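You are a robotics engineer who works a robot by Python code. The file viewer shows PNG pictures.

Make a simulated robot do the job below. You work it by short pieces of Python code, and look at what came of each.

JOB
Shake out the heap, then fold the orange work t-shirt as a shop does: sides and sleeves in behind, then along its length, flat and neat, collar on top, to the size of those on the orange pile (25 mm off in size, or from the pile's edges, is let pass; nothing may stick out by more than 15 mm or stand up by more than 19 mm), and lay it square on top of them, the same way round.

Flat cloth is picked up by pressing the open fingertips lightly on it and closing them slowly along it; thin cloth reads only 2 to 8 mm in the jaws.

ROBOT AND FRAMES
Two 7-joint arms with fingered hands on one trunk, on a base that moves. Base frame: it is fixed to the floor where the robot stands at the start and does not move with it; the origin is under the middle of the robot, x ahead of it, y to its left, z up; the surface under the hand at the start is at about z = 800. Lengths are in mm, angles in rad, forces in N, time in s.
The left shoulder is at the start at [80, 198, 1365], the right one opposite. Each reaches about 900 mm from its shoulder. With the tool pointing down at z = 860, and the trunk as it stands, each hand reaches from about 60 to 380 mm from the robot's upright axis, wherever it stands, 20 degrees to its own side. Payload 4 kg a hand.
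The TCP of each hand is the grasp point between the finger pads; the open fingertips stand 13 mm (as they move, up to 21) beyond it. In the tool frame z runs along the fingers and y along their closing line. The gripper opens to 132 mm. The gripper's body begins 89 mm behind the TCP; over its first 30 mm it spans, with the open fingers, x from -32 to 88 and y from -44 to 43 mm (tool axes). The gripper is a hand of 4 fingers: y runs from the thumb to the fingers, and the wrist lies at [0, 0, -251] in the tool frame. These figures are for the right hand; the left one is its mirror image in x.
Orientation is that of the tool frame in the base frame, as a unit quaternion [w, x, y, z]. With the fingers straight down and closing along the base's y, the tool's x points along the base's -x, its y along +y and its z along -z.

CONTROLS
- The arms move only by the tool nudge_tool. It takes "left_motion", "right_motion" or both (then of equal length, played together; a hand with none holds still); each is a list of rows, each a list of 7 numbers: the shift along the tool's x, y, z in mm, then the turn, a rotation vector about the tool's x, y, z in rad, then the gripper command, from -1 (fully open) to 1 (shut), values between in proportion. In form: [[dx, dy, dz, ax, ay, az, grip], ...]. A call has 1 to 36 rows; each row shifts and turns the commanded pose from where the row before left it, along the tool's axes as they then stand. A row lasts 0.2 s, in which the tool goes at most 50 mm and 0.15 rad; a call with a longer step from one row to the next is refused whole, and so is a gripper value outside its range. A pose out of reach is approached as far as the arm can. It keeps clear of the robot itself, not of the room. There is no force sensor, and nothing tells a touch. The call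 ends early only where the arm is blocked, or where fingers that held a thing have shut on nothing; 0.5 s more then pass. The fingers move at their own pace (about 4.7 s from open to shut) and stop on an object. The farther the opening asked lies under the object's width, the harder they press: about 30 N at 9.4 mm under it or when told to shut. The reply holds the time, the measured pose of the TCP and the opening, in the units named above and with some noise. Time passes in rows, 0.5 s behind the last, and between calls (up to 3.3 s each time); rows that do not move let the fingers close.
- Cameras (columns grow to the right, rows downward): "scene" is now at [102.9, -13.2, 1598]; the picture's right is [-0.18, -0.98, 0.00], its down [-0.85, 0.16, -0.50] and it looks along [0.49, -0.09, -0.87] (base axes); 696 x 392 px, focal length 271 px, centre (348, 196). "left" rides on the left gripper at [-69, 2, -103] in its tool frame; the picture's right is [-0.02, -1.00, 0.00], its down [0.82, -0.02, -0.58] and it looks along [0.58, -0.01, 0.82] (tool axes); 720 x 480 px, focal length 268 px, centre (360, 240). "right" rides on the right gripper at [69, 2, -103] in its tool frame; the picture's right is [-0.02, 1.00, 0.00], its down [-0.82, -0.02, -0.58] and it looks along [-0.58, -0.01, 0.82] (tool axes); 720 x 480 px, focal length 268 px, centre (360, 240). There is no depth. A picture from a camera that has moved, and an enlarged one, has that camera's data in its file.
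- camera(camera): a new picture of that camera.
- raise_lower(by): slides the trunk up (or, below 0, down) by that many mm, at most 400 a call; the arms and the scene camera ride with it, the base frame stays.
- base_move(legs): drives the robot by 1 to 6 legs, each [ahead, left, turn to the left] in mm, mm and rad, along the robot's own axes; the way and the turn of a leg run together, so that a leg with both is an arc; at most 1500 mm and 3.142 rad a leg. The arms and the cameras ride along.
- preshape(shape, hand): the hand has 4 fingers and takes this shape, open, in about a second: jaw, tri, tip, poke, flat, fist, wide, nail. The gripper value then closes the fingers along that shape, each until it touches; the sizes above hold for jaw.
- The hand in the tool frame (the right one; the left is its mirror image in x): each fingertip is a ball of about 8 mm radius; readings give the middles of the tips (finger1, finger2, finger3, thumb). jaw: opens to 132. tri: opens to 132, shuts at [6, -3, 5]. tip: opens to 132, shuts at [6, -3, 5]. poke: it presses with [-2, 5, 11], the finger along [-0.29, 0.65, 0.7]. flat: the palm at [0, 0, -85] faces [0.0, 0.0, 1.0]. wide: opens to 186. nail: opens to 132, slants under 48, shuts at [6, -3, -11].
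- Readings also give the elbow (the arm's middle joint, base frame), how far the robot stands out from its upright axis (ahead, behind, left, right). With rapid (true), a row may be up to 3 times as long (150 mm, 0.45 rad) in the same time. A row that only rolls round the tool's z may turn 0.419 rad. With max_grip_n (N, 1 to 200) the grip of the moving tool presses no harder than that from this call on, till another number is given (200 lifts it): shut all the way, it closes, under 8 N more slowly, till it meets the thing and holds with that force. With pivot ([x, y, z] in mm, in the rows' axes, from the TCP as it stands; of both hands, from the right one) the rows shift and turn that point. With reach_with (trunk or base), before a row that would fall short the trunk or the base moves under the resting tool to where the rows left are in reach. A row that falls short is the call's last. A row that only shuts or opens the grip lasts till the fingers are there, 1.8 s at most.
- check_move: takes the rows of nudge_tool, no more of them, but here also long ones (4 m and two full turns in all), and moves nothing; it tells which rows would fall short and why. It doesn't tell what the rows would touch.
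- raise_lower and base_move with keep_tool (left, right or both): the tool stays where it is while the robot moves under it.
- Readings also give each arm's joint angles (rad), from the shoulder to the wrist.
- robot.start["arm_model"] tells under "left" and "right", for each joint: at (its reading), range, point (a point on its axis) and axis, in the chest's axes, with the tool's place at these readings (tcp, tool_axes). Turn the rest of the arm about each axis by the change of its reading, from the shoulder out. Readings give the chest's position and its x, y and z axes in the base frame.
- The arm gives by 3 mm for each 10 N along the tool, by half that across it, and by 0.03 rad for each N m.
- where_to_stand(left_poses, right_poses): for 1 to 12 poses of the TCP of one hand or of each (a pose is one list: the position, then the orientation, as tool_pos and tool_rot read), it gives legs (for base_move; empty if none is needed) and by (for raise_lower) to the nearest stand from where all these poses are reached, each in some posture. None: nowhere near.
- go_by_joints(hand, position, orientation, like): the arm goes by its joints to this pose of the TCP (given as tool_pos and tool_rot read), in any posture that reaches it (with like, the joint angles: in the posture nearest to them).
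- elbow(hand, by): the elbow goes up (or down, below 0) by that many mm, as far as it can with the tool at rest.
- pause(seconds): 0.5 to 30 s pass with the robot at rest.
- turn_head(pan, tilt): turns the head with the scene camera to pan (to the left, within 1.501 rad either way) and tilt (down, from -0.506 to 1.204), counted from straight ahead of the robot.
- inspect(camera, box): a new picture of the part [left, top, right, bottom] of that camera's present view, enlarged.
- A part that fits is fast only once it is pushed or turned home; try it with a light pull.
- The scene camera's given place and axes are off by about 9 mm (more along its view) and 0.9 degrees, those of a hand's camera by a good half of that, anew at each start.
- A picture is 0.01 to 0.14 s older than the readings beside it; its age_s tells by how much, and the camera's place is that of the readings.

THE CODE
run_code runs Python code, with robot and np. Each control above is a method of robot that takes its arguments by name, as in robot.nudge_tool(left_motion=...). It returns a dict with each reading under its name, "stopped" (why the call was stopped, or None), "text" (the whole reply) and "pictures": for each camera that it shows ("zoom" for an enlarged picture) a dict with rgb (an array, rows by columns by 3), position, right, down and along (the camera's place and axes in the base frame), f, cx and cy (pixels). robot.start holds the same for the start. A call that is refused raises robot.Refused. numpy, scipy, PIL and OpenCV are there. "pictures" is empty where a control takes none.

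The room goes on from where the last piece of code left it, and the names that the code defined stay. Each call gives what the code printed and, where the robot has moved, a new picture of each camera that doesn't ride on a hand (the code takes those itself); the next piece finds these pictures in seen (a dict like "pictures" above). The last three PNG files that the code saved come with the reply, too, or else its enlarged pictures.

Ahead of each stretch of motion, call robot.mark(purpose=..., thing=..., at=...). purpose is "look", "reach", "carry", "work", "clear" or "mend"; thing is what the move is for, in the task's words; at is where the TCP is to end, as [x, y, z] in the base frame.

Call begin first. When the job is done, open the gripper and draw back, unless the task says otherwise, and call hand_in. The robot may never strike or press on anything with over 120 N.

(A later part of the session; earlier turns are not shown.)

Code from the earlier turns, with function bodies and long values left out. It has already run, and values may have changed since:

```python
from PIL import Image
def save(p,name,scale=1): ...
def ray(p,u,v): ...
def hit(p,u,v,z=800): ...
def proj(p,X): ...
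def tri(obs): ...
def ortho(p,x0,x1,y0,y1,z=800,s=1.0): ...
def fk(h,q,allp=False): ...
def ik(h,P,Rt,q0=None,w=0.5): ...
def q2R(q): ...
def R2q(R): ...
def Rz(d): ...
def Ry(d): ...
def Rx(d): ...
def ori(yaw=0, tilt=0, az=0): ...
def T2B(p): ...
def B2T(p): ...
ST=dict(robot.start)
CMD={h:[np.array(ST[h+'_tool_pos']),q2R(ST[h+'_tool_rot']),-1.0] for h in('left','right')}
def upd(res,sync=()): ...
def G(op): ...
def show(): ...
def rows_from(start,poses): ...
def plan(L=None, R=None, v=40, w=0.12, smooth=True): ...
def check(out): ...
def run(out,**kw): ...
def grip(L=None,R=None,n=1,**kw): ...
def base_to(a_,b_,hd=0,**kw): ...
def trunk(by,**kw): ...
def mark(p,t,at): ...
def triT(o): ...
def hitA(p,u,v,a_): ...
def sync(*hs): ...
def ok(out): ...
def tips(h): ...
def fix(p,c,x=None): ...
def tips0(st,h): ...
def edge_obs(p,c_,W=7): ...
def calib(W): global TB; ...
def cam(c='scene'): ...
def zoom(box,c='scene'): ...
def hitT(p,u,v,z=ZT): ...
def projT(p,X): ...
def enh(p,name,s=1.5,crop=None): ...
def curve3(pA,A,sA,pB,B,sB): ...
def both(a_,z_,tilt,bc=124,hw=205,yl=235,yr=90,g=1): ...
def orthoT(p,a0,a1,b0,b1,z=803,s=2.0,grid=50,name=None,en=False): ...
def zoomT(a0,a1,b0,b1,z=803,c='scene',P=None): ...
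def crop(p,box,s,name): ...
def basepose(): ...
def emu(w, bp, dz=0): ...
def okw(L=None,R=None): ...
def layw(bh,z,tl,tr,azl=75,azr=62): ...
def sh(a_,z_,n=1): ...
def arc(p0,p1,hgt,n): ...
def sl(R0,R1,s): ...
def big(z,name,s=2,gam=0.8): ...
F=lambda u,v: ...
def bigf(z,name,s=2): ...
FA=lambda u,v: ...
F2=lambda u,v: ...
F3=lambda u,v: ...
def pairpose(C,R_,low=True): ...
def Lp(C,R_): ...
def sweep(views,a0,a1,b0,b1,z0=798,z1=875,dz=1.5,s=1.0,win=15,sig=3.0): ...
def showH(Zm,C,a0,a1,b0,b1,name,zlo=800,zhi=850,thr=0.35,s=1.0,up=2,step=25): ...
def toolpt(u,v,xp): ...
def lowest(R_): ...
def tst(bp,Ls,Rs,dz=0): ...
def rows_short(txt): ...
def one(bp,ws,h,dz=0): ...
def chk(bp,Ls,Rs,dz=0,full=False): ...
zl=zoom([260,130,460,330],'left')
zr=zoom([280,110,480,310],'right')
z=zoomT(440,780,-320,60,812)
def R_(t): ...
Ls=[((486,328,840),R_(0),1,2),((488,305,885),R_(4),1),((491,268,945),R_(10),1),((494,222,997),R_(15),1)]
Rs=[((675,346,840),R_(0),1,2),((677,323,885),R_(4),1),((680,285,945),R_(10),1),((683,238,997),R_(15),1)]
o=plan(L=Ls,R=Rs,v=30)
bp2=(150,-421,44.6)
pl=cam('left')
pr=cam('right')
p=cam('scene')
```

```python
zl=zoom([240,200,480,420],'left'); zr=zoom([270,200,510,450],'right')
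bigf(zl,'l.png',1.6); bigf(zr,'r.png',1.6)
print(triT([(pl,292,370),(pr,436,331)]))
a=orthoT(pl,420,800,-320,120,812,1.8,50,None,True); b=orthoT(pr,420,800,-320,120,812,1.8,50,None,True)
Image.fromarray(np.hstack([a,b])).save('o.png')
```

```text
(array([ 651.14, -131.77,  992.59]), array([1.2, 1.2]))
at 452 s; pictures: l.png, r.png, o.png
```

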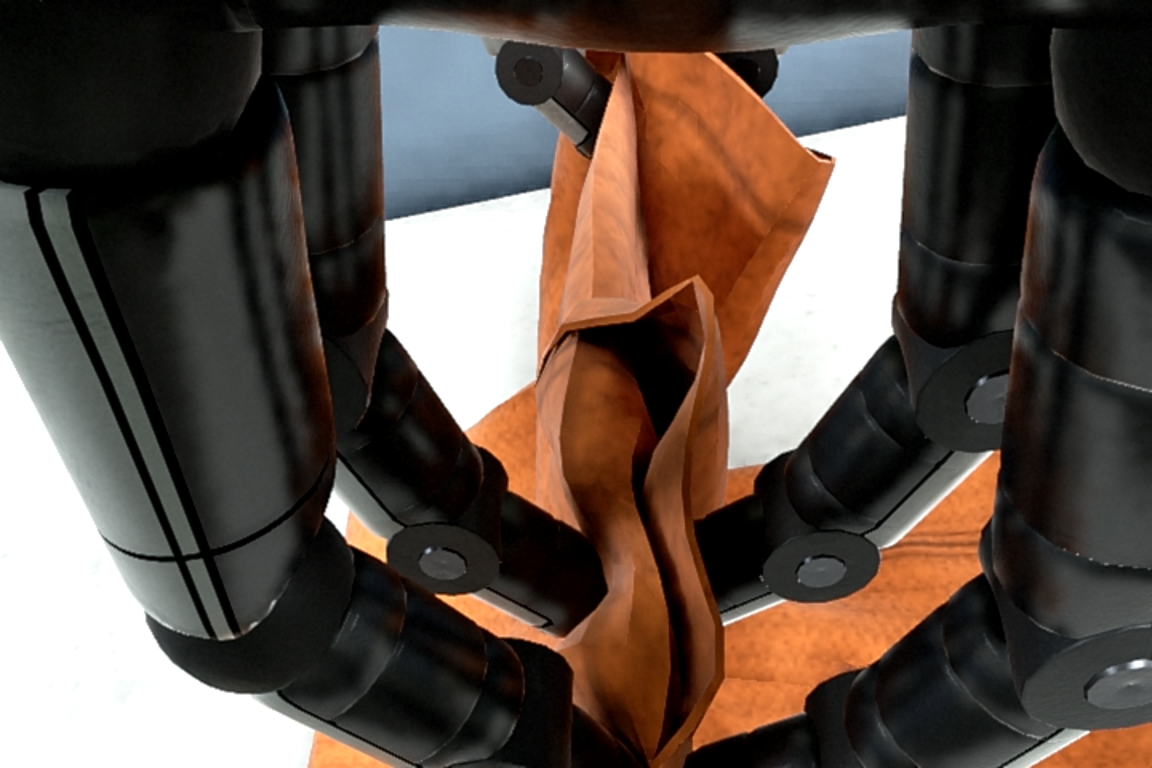

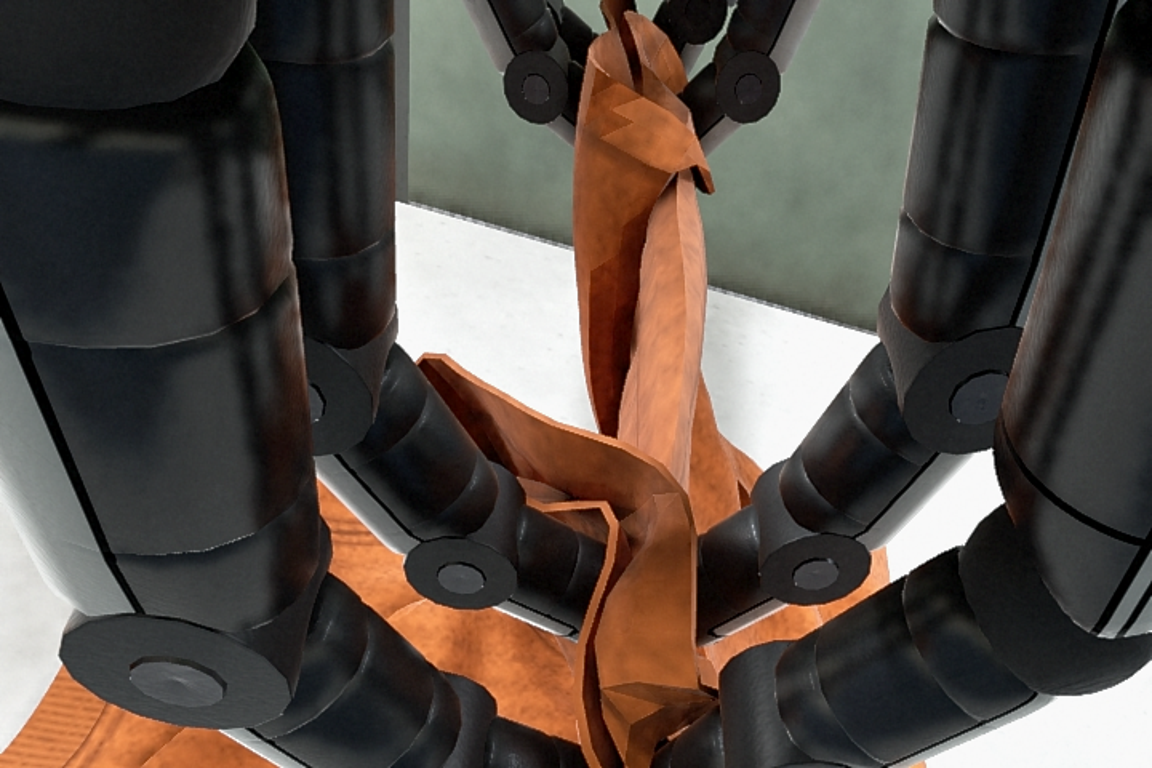

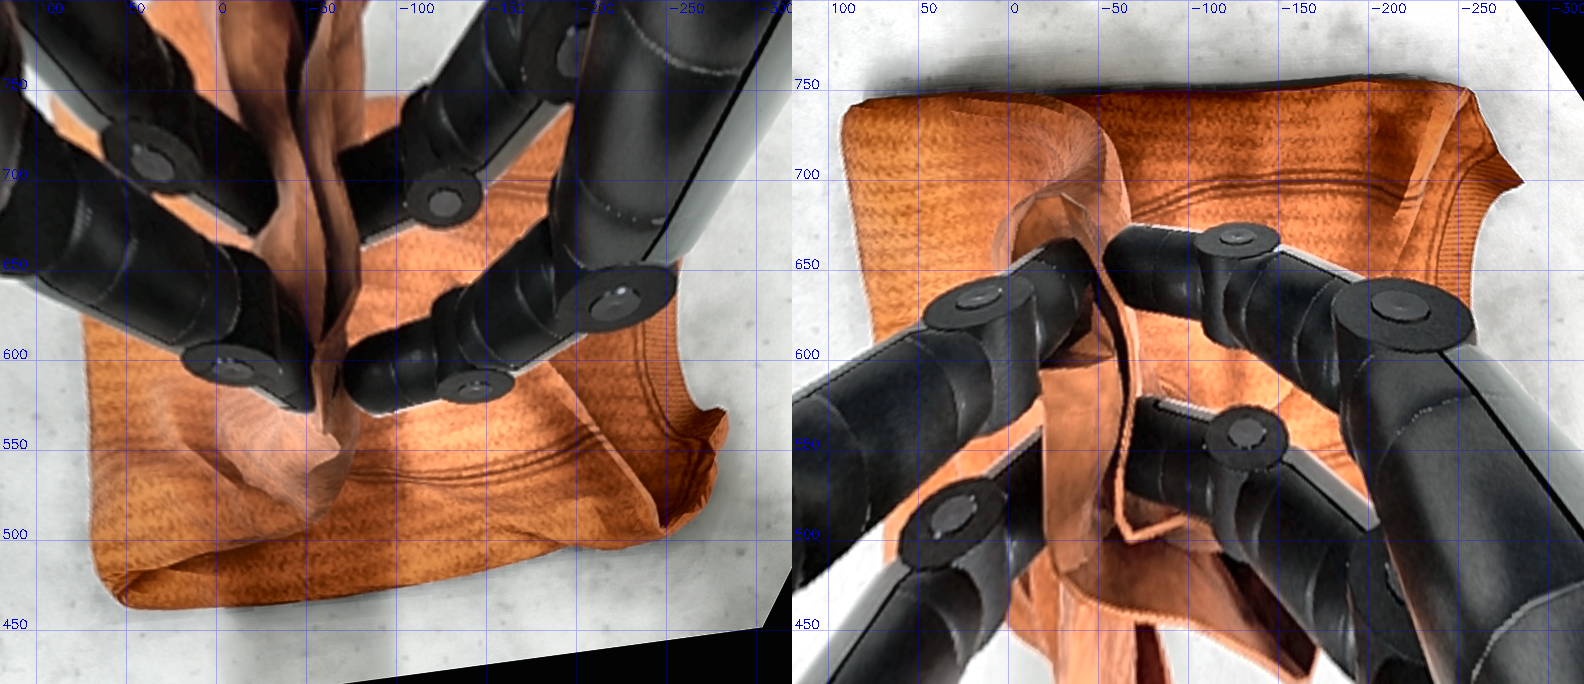

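```python
mark('work','fold the orange t-shirt along its length',(526,-199,850))
base_to(152,-425,44.6,keep_tool='both'); show()
Ls=[((521,-140,955),R_(20),1),((520,-175,900),R_(24),1),((526,-200,855),R_(27),1,3)]
Rs=[((711,-126,955),R_(20),1),((710,-163,900),R_(24),1),((716,-190,855),R_(27),1,3)]
o=plan(L=Ls,R=Rs,v=25)
print(ok(o),len(o['left']))
if ok(o)[0]:
    run(o); show()
    pl=cam('left'); pr=cam('right')
    Image.fromarray(np.hstack([pl['rgb'],pr['rgb']]).astype('uint8')).save('h.png')
    p=cam('scene'); orthoT(p,400,820,-350,200,818,2.0,50,'o.png',True)
```

```text
t 454.8 stopped None base T [ 151.76 -428.52] hdg 44.9 chest z 1283.3
left T [ 525.72 -102.08  996.8 ] cmd [ 525.72 -102.08  996.8 ] z [ 0.    0.26 -0.97] y [ 0.08 -0.96 -0.26] open 0.0 q [-0.649, -0.019, 1.485, 0.579, 1.759, 2.639, 0.293] elb [ 237.03 -207.16 1134.  ]
right T [713.31 -86.97 998.2 ] cmd [713.31 -86.97 998.2 ] z [-0.    0.26 -0.97] y [ 0.07 -0.96 -0.26] open 0.0 q [0.003, 0.351, 0.935, 0.841, 2.351, 2.506, -1.768] elb [ 511.61 -349.21 1113.  ]
(True, '') 9
t 458.1 stopped None base T [ 151.76 -428.52] hdg 44.9 chest z 1283.3
left T [ 526.06 -200.84  856.7 ] cmd [ 526. -200.  855.] z [ 0.01  0.46 -0.89] y [ 0.07 -0.89 -0.46] open 0.0 q [-0.97, -0.03, 1.0, 0.817, 1.791, 2.335, 0.841] elb [ 222.36 -258.95 1051.  ]
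right T [ 716.82 -190.24  855.4 ] cmd [ 716. -190.  855.] z [ 0.    0.45 -0.89] y [ 0.07 -0.89 -0.45] open 0.0 q [0.269, -0.072, 0.742, 1.262, 2.852, 2.061, -1.731] elb [ 454.09 -451.02 1007.  ]
at 458 s; pictures: scene, h.png, o.png
```

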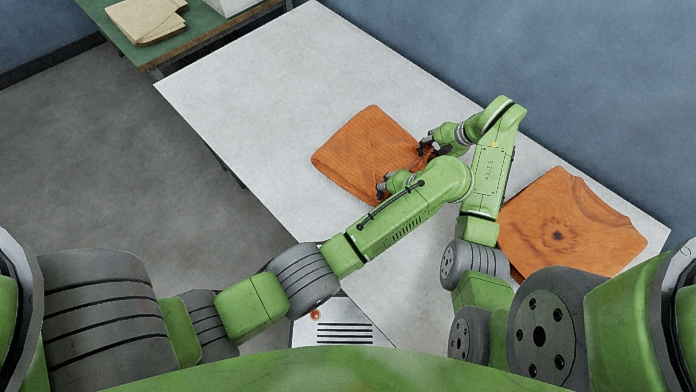

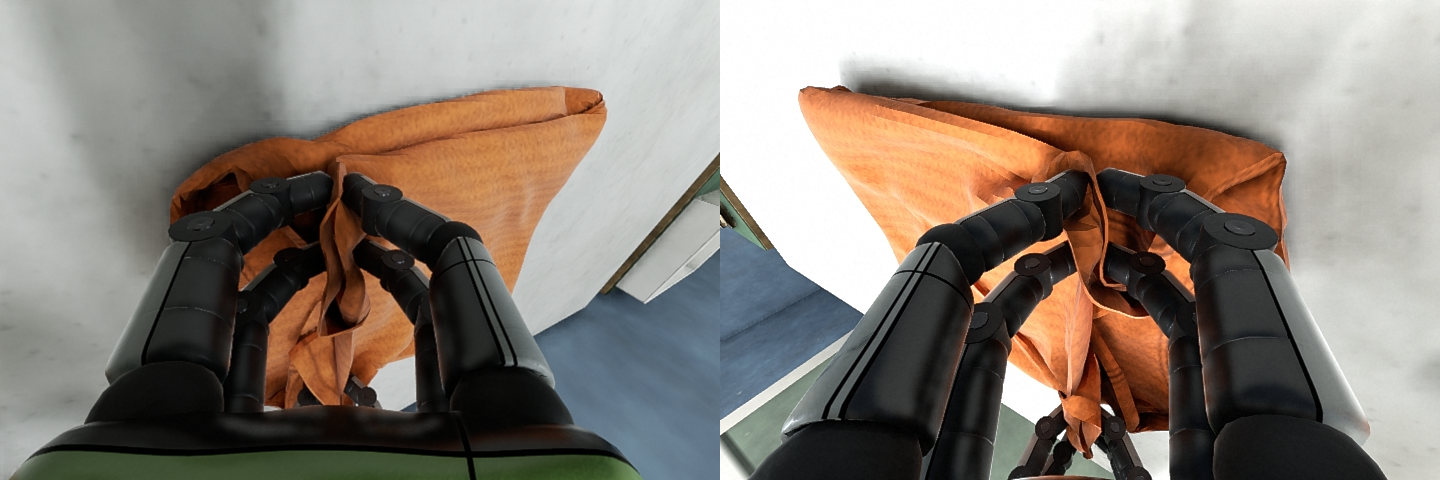

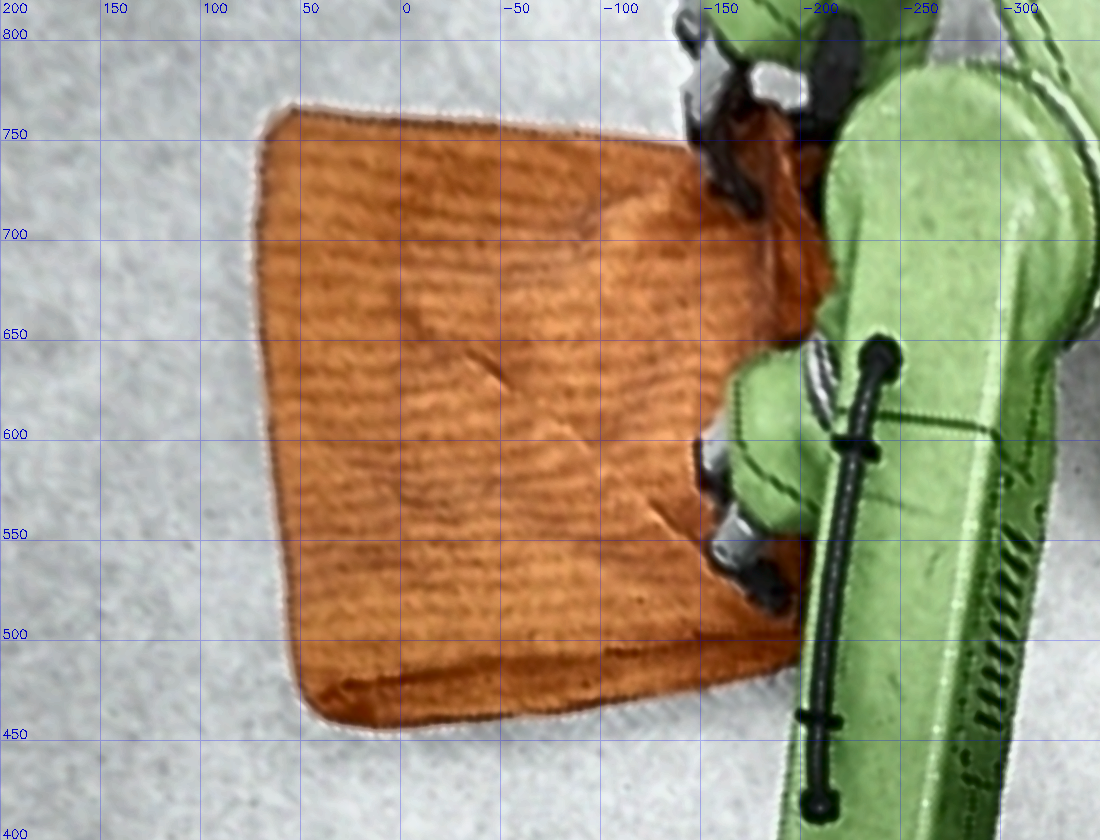

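```python
zs=zoomT(440,790,-200,100,825); zl=zoom([330,60,640,400],'left'); zr=zoom([60,60,380,400],'right')
Zm,C=sweep([zs,zl,zr],440,790,-200,100,z0=798,z1=870,s=1.0,win=21)
showH(Zm,C,440,790,-200,100,'H.png',800,860,0.3,1.0,3,25)
a=orthoT(pl,430,790,-320,110,822,1.8,50,None,True); b=orthoT(pr,430,790,-320,110,822,1.8,50,None,True)
Image.fromarray(np.hstack([a,b])).save('o.png')
print(B2T(pl['position']),B2T(pr['position']),B2T(zs['position']))
```

```text
[ 455.41 -251.49  954.49] [ 780.49 -234.1   946.67] [ 222.01 -354.26 1508.55]
at 458 s; pictures: H.png, o.png
```

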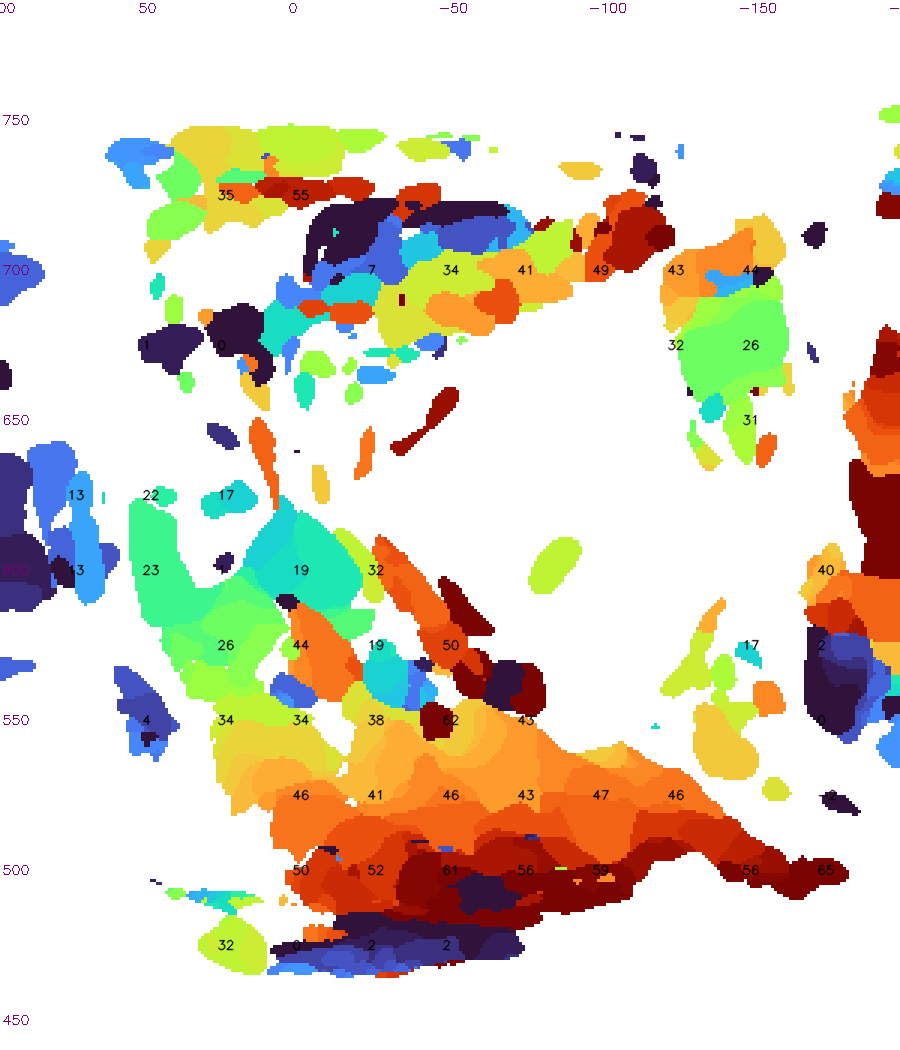

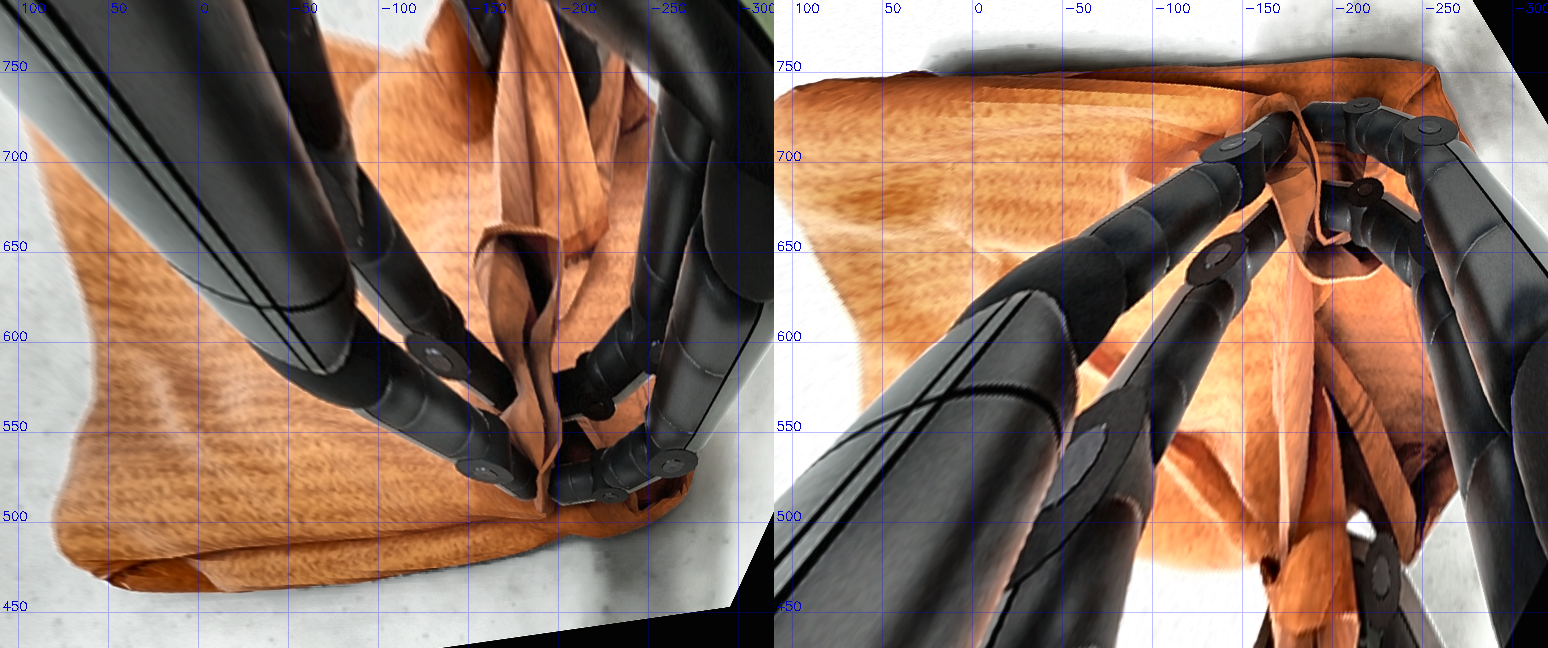

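```python
g=G(40)
o1=plan(L=[((522,-193,850),R_(26),1,2)],R=[((714,-188,851),R_(26),1,2)])
print(ok(o1))
mark('work','fold the orange t-shirt along its length',(522,-193,850))
run(o1)
mark('clear','hem of the orange t-shirt',(528,-245,890))
Ls=[((522,-196,853),R_(26),g,3),((523,-212,856),R_(24),g,3),((526,-242,864),R_(18),g,3),((528,-248,895),R_(6),G(60),3)]
Rs=[((714,-191,854),R_(26),g,3),((715,-206,857),R_(24),g,3),((718,-236,865),R_(18),g,3),((722,-240,895),R_(6),G(60),3)]
o=plan(L=Ls,R=Rs)
print(ok(o),len(o['left']))
if ok(o)[0]:
    run(o); show()
    pl=cam('left'); pr=cam('right')
    Image.fromarray(np.hstack([pl['rgb'],pr['rgb']]).astype('uint8')).save('h.png')
    p=cam('scene'); orthoT(p,400,820,-350,200,822,2.0,50,'o.png',True)
```

```text
(True, '')
(True, '') 12
t 462.1 stopped None base T [ 151.76 -428.52] hdg 44.9 chest z 1283.3
left T [ 527.81 -248.98  895.6 ] cmd [ 528. -248.  895.] z [ 0.    0.11 -0.99] y [ 0.07 -0.99 -0.11] open 59.5 q [-0.885, -0.037, 1.124, 0.853, 2.009, 2.541, 0.684] elb [ 229.43 -245.87 1069.  ]
right T [ 721.77 -240.22  895.  ] cmd [ 722. -240.  895.] z [-0.    0.11 -0.99] y [ 0.07 -0.99 -0.11] open 59.8 q [0.204, -0.052, 1.033, 1.021, 2.236, 2.525, -2.028] elb [ 475.54 -427.59 1052.  ]
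at 462 s; pictures: scene, h.png, o.png
```

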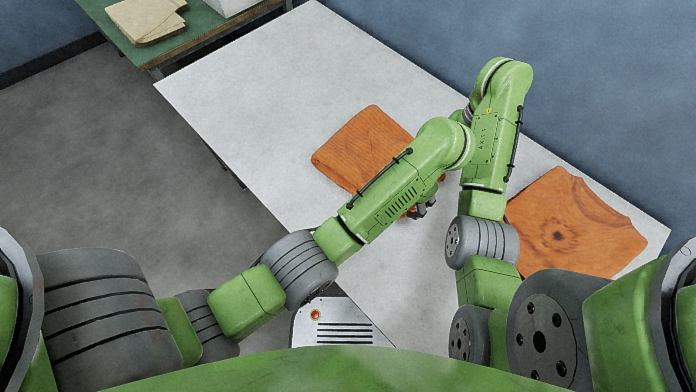

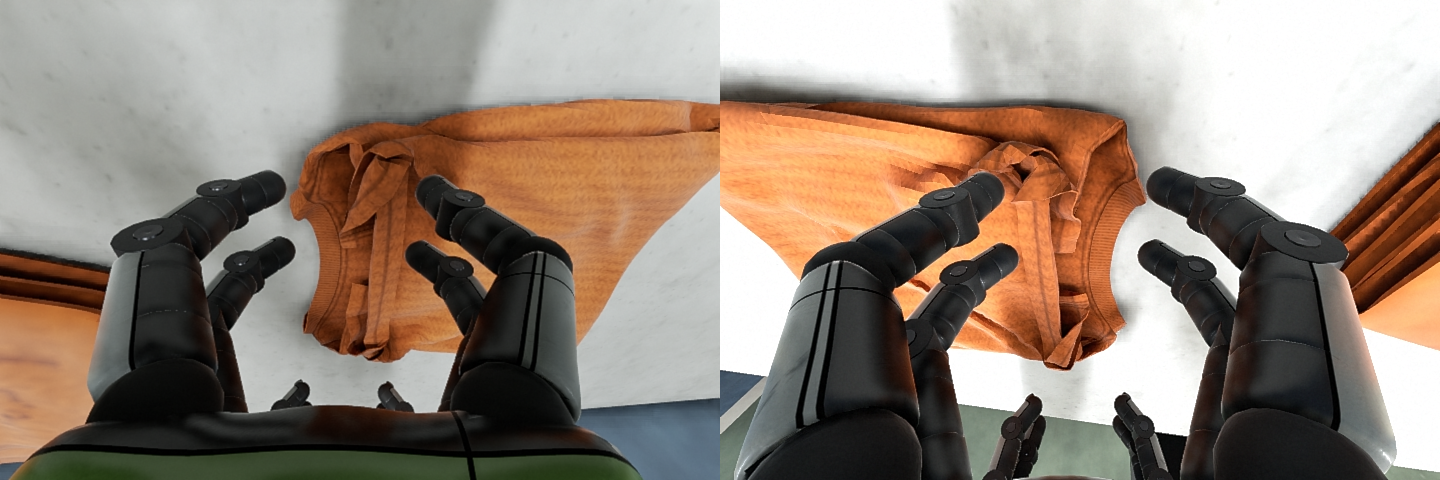

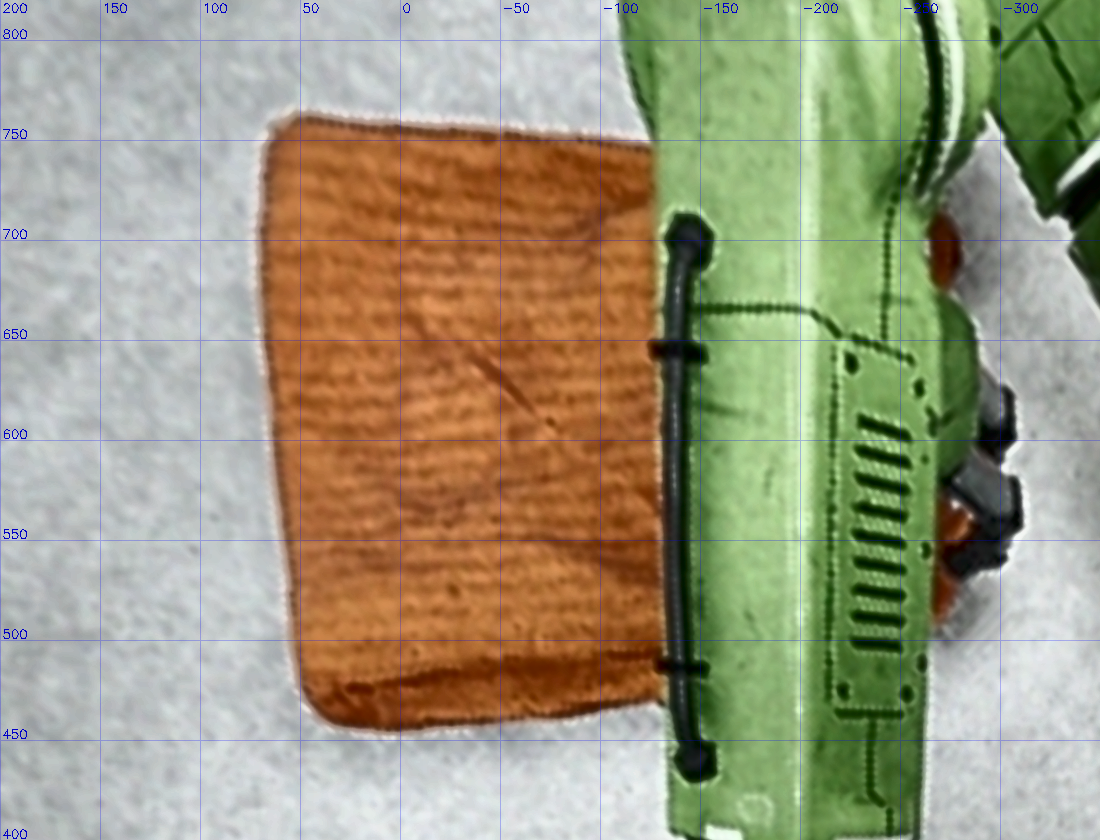

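```python
zl=zoom([260,100,500,380],'left'); zr=zoom([220,90,460,380],'right')
bigf(zl,'l.png',1.8); bigf(zr,'r.png',1.8)
Zm,C=sweep([zl,zr],470,780,-300,-140,z0=798,z1=875,s=1.5,win=13,sig=2.5)
showH(Zm,C,470,780,-300,-140,'H.png',800,860,0.35,1.5,2,15)
a=orthoT(pl,470,780,-300,-140,826,3,25,None,True); b=orthoT(pr,470,780,-300,-140,826,3,25,None,True)
H=np.asarray(Image.open('H.png')); Image.fromarray(np.hstack([a,b,H[:a.shape[0]]])).save('H.png')
print(B2T(pl['position']),B2T(pr['position']))
```

```text
[ 457.76 -261.05 1005.86] [ 786.07 -249.34  995.72]
at 462 s; pictures: l.png, r.png, H.png
```

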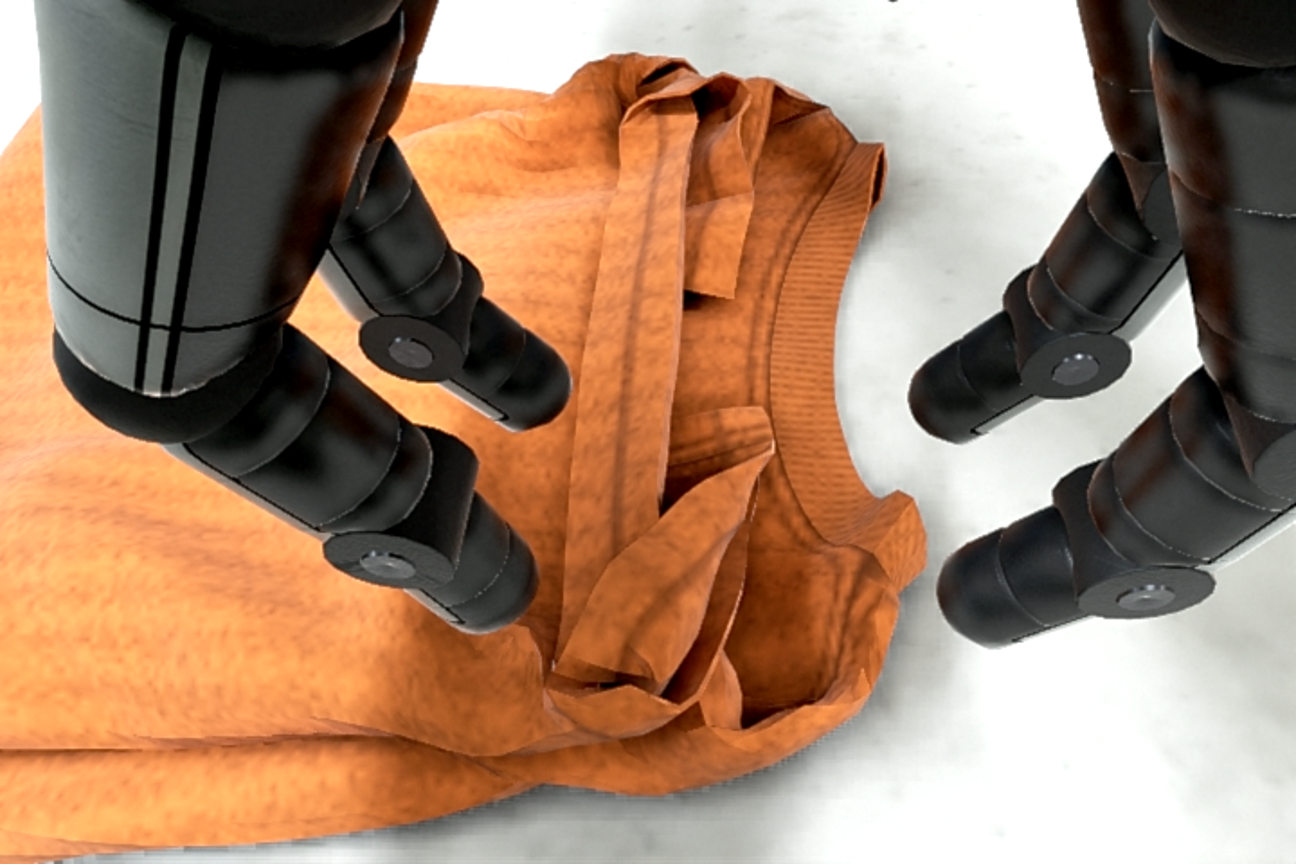

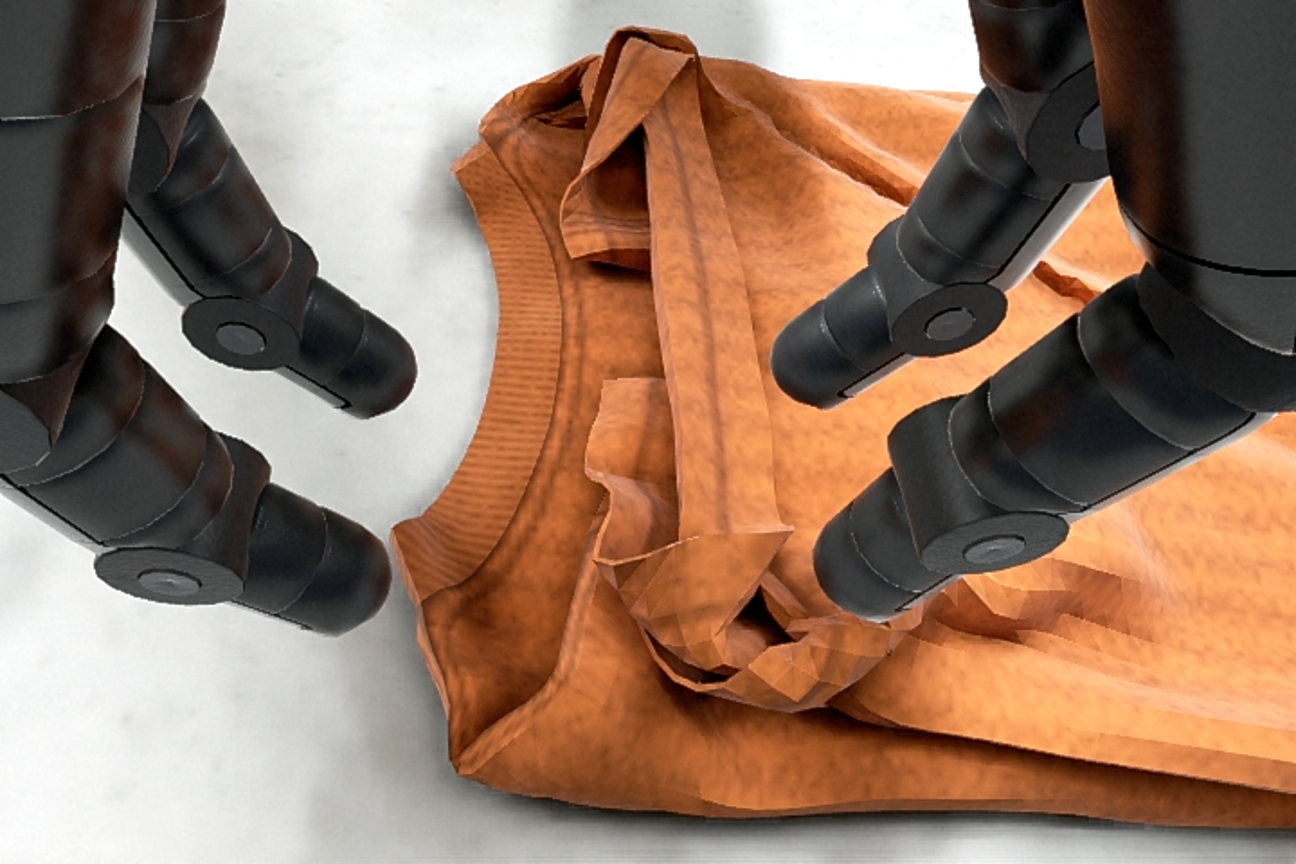

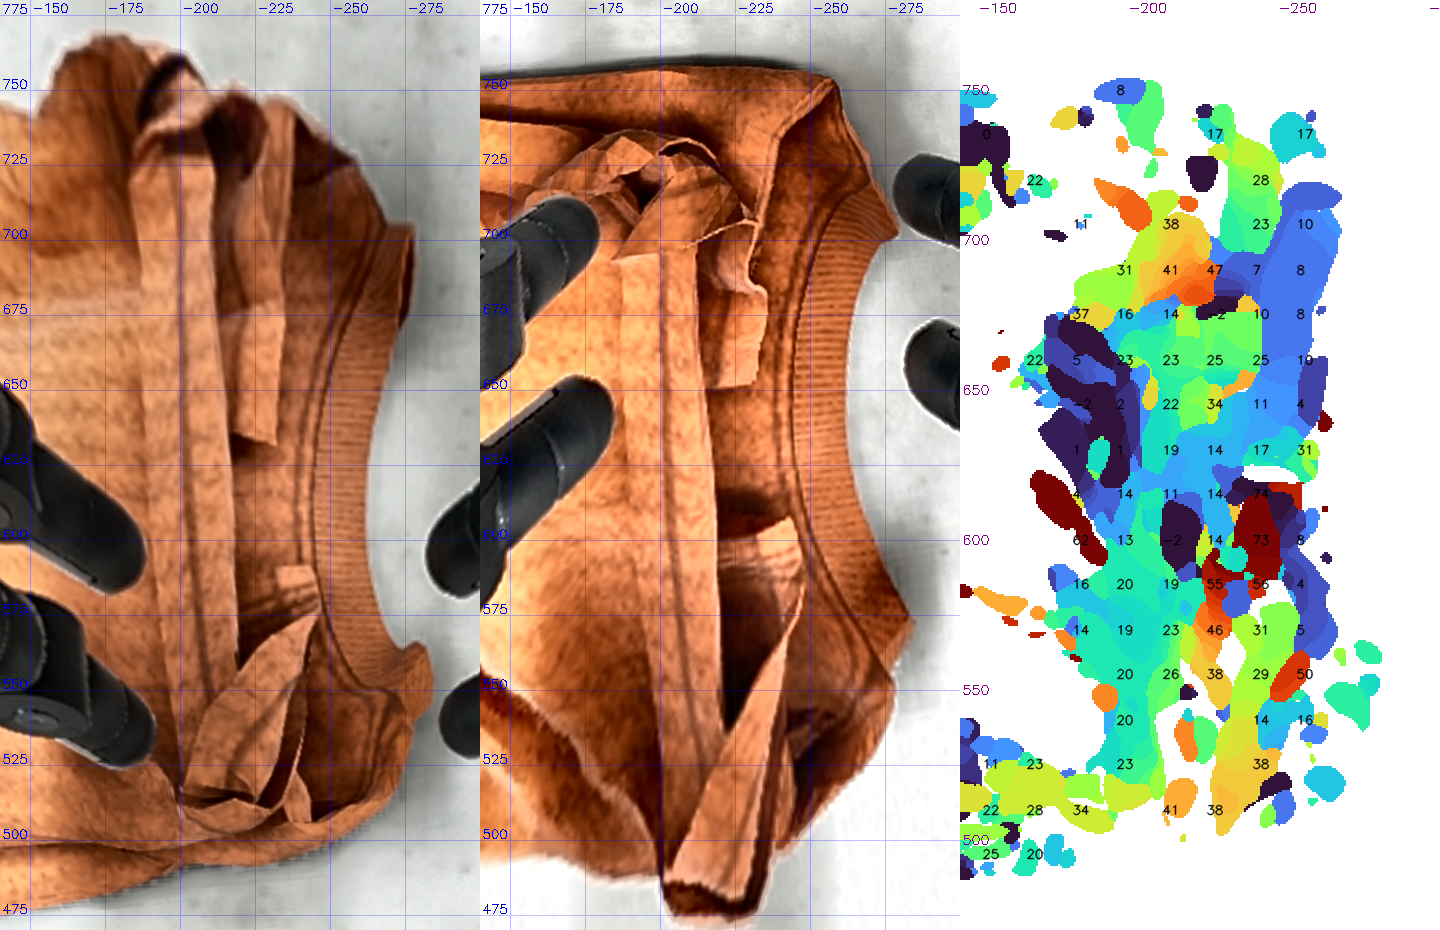

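```python
def uf(z,x,y,s=1.8):
    Hh,Ww=z['rgb'].shape[:2]; return (z,Ww-1-x/s,Hh-1-y/s)
for nm,l,r in (('far tip',(884,145),(392,527)),('far junction',(858,143),(422,600)),('near tip',(897,492),(452,167)),('near junction',(898,590),(484,140)),('far corner',(775,80),(460,775)),('band far',(622,122),(793,530)),('band near',(555,668),(696,55)),('near flap tip',(775,443),(560,215)),('far flap corner',(735,297),(604,380))):
    print(nm,triT([uf(zl,*l),uf(zr,*r)]))
z1=zoom([270,100,400,240],'left'); z2=zoom([340,100,460,240],'right'); bigf(z1,'l.png',1.5); bigf(z2,'r.png',1.5)
print(ST['left_fingertips'],ST['right_fingertips'])
```

```text
far tip (array([ 702.83, -278.52,  827.  ]), array([0.8, 0.8]))
far junction (array([ 716.22, -270.1 ,  818.34]), array([0.7, 0.7]))
near tip (array([ 568.37, -281.53,  822.75]), array([3.2, 3.2]))
near junction (array([ 543.86, -277.66,  816.96]), array([0.6, 0.6]))
far corner (array([ 752.55, -247.43,  822.31]), array([9.6, 9.6]))
band far (array([ 701.22, -189.15,  840.34]), array([0.1, 0.1]))
band near (array([ 512.11, -204.95,  840.2 ]), array([0.3, 0.3]))
near flap tip (array([ 583.25, -247.23,  820.98]), array([0.5, 0.5]))
far flap corner (array([ 643.94, -230.47,  814.39]), array([0., 0.]))
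[[-17.7, 37.7, 4.9], [17.9, 36.8, 4.9], [17.8, -36.8, 5.1], [-17.7, -37.2, 4.9]] [[17.6, 37.8, 5.3], [-18.2, 36.7, 4.4], [-17.4, -36.7, 5.4], [17.7, -37.2, 5.6]]
at 462 s; pictures: l.png, r.png
```

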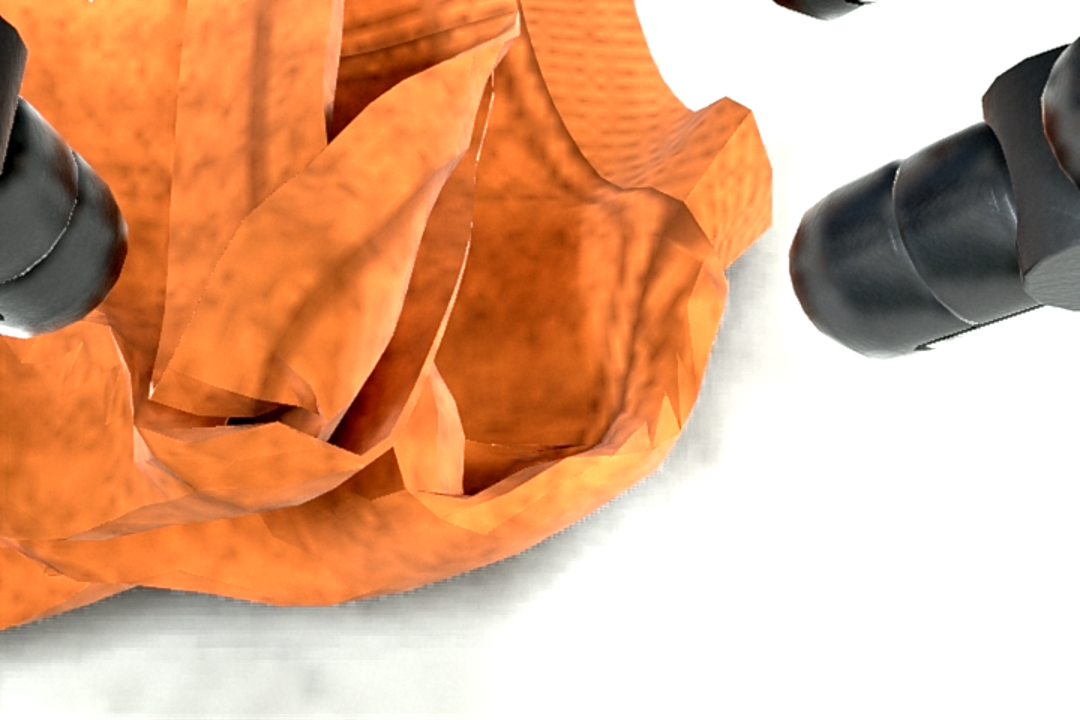

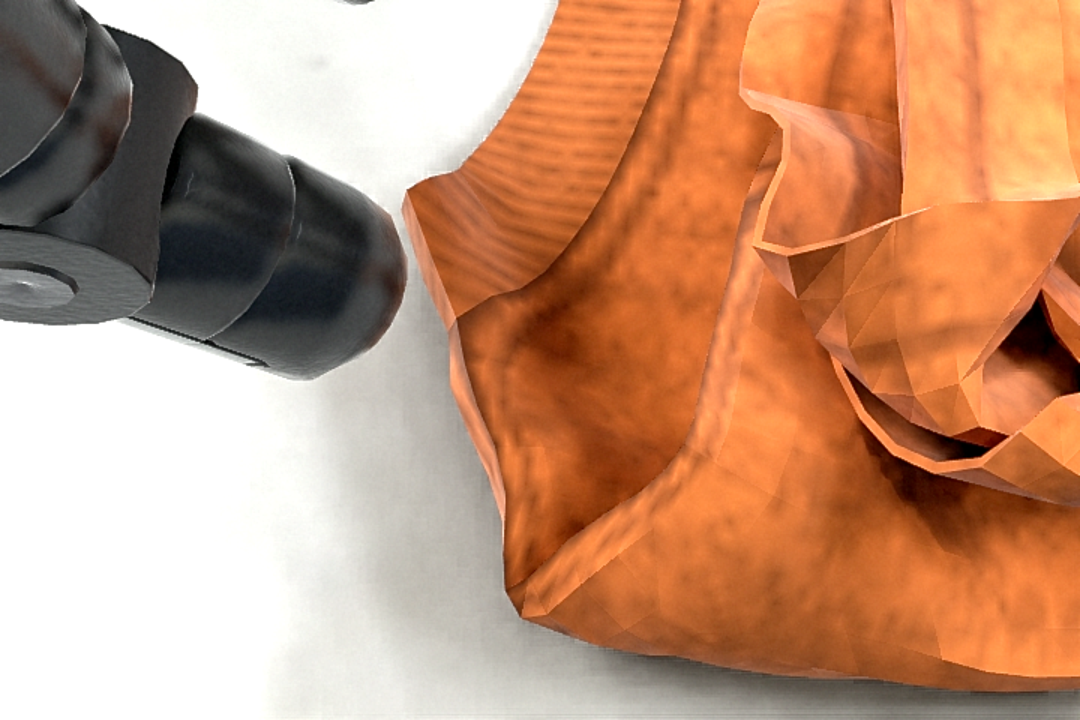

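```python
def tipspose(a,ob,oz,ib,iz,yaw=183.5,bref=-235):
    d=np.array([ib-ob,iz-oz]); span=np.linalg.norm(d); t=np.degrees(np.arctan2(d[1],d[0]))
    R=ori(yaw,t,yaw-90); mb=(ob+ib)/2
    mid=np.array([a-(mb-bref)*np.tan(np.radians(yaw-180)),mb,(oz+iz)/2]); return (mid-5*R[:,2],R,G(span-14.7))
sync()
La,Ra=532,718
Ls=[tipspose(La,-298,862,-184,876)+(8,),tipspose(La,-297,810,-184,824)+(4,),tipspose(La,-297,810,-184,824)+(1,),tipspose(La,-276,810,-184,823)+(4,),tipspose(La,-252,810,-184,822)+(5,)]
Rs=[tipspose(Ra,-295,862,-173,876)+(8,),tipspose(Ra,-294,810,-173,824)+(4,),tipspose(Ra,-294,810,-173,824)+(1,),tipspose(Ra,-272,810,-173,823)+(4,),tipspose(Ra,-246,810,-173,822)+(5,)]
def planG(L=None,R=None,**kw):
    # as plan, but the opening changes evenly along each stretch
    o=plan(L=L,R=R,**kw)
    for h,ws in(('left',L),('right',R)):
        if not ws: continue
        g0=CMD[h][2]; k=0
        for w in ws:
            for j in range(w[3]): o[h][k+j][2]=g0+(w[2]-g0)*(j+1)/w[3]
            k+=w[3]; g0=w[2]
    return o
o=planG(L=Ls,R=Rs,smooth=False); print(ok(o),len(o['left']))
print(okw(L=Ls+[tipspose(La,-203,812,-184,820)],R=Rs+[tipspose(Ra,-192,812,-173,820)]))
for w in Ls+Rs: print(w[0].round(1),round(w[2],2))
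```

```text
(True, '') 22
(True, '')
[ 532.4 -241.6  874. ] -0.52
[ 532.4 -241.1  822. ] -0.5
[ 532.4 -241.1  822. ] -0.5
[ 531.7 -230.7  821.5] -0.19
[ 531.  -218.9  820.9] 0.18
[ 718.  -234.6  874. ] -0.64
[ 717.9 -234.1  822. ] -0.62
[ 717.9 -234.1  822. ] -0.62
[ 717.3 -223.1  821.5] -0.29
[ 716.5 -210.3  820.9] 0.1
at 462 s; pictures: scene
```

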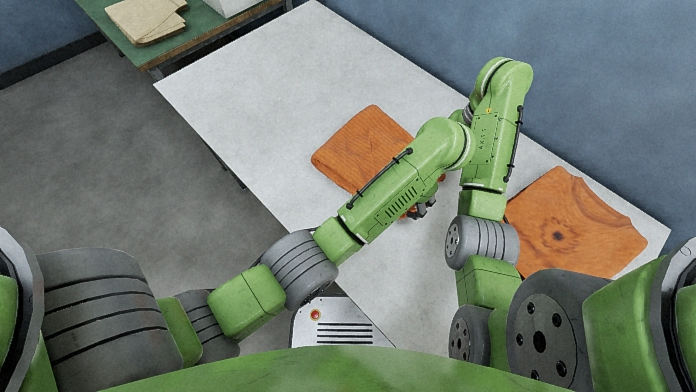

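```python
U=np.array([np.cos(np.radians(-11)),np.sin(np.radians(-11)),0]); V=np.array([-U[1],U[0],0]); N0=np.array([611.5,-555.5,0])
def PP(s,t,z): return N0+s*U+t*V+[0,0,z]
def both(s,z,tl=0,hw=93,yaw=79): return (PP(s,hw,z),ori(yaw,tl,-11)),(PP(s,-hw,z),ori(yaw,tl,-11))
for ba in (200,230):
  for dz in (60,100,140):
    bp=(ba,-468,-11)
    W=[both(5,1125,10),both(60,1070,10),both(150,980,5),both(235,895,0),both(290,900,0),both(320,930,0)]
    Ls=[(np.array(PP(30,20,1000+dz)),ori(105,10,0))]+[w[0] for w in W]; Rs=[(np.array(PP(120,-150,1000+dz)),ori(105,10,0))]+[w[1] for w in W]
    print(bp,1283+dz,chk(bp,Ls,Rs,dz))
```

```text
(200, -468, -11) 1343 L[2, 3, 6, 7|joint 3, 6|84,0.37] R[2, 3, 6, 7|joint 3, 6|83,0.26] 
(200, -468, -11) 1383 L[2, 6, 7|joint 3, 6|52,0.28] R[2, 6, 7|joint 3, 6|45,0.14] 
(200, -468, -11) 1423 L[6, 7|the arm is stretched|51,0.00] R[6, 7|the arm is stretched|50,0.00] 
(230, -468, -11) 1343 L[2, 3, 7|joint 3, 6|99,0.44] R[2, 3, 7|joint 3, 6|103,0.31] 
(230, -468, -11) 1383 L[2, 6, 7|joint 3, 6|78,0.42] R[2, 7|joint 3, 6|71,0.24] 
(230, -468, -11) 1423 L[6, 7|the arm is stretched|22,0.00] R[6, 7|the arm is stretched|19,0.00]
at 462 s; pictures: scene
```

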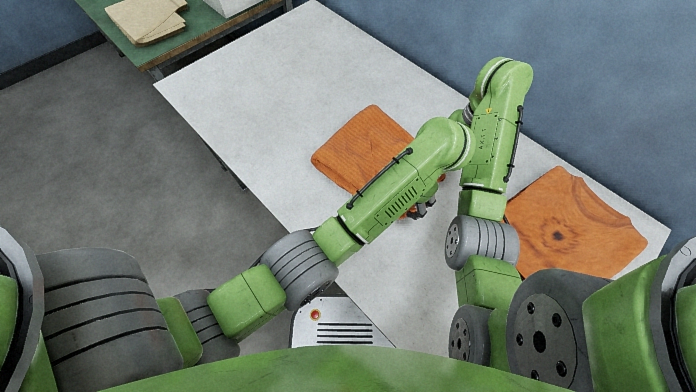

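```python
sync()
La,Ra=532,718
Ls=[tipspose(La,-298,862,-184,876)+(8,),tipspose(La,-297,810,-184,824)+(4,),tipspose(La,-297,810,-184,824)+(1,),tipspose(La,-276,810,-184,823)+(4,),tipspose(La,-252,810,-184,822)+(5,)]
Rs=[tipspose(Ra,-295,862,-173,876)+(8,),tipspose(Ra,-294,810,-173,824)+(4,),tipspose(Ra,-294,810,-173,824)+(1,),tipspose(Ra,-272,810,-173,823)+(4,),tipspose(Ra,-246,810,-173,822)+(5,)]
o=planG(L=Ls,R=Rs,smooth=False)
for h in o:
    for k in range(8): o[h][k][2]=o[h][7][2]
mark('reach','shoulders and hem of the folded t-shirt',Ls[-1][0])
run(o); show()
for h in ('left','right'): print([B2T(t).round(1) for t in tips(h)])
zl=zoom([200,110,520,350],'left'); zr=zoom([200,110,520,350],'right')
bigf(zl,'l.png',1.8); bigf(zr,'r.png',1.8)
```

```text
t 467.0 stopped None base T [ 151.76 -428.52] hdg 44.9 chest z 1282.5
left T [ 530.34 -219.05  820.8 ] cmd [ 531.01 -218.87  820.92] z [-0.01  0.17 -0.99] y [ 0.06 -0.98 -0.17] open 44.4 q [-0.853, 0.002, 0.915, 0.866, 2.152, 2.26, 0.848] elb [ 225.55 -240.87 1041.  ]
right T [ 717.73 -211.22  820.6 ] cmd [ 716.49 -210.31  820.93] z [-0.    0.15 -0.99] y [ 0.06 -0.99 -0.15] open 59.1 q [0.168, 0.021, 0.749, 1.086, 2.496, 2.201, -1.763] elb [ 468.55 -425.8  1019.  ]
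[array([ 513.5, -245.4,  812. ]), array([ 550.2, -242.2,  813.2]), array([ 547. , -189.1,  822.5]), array([ 510.4, -189. ,  820.2])]
[array([ 738.7, -246. ,  810. ]), array([ 702. , -247.7,  809.3]), array([ 697.5, -173. ,  821.6]), array([ 733.2, -172.6,  820.9])]
at 467 s; pictures: scene, l.png, r.png
```

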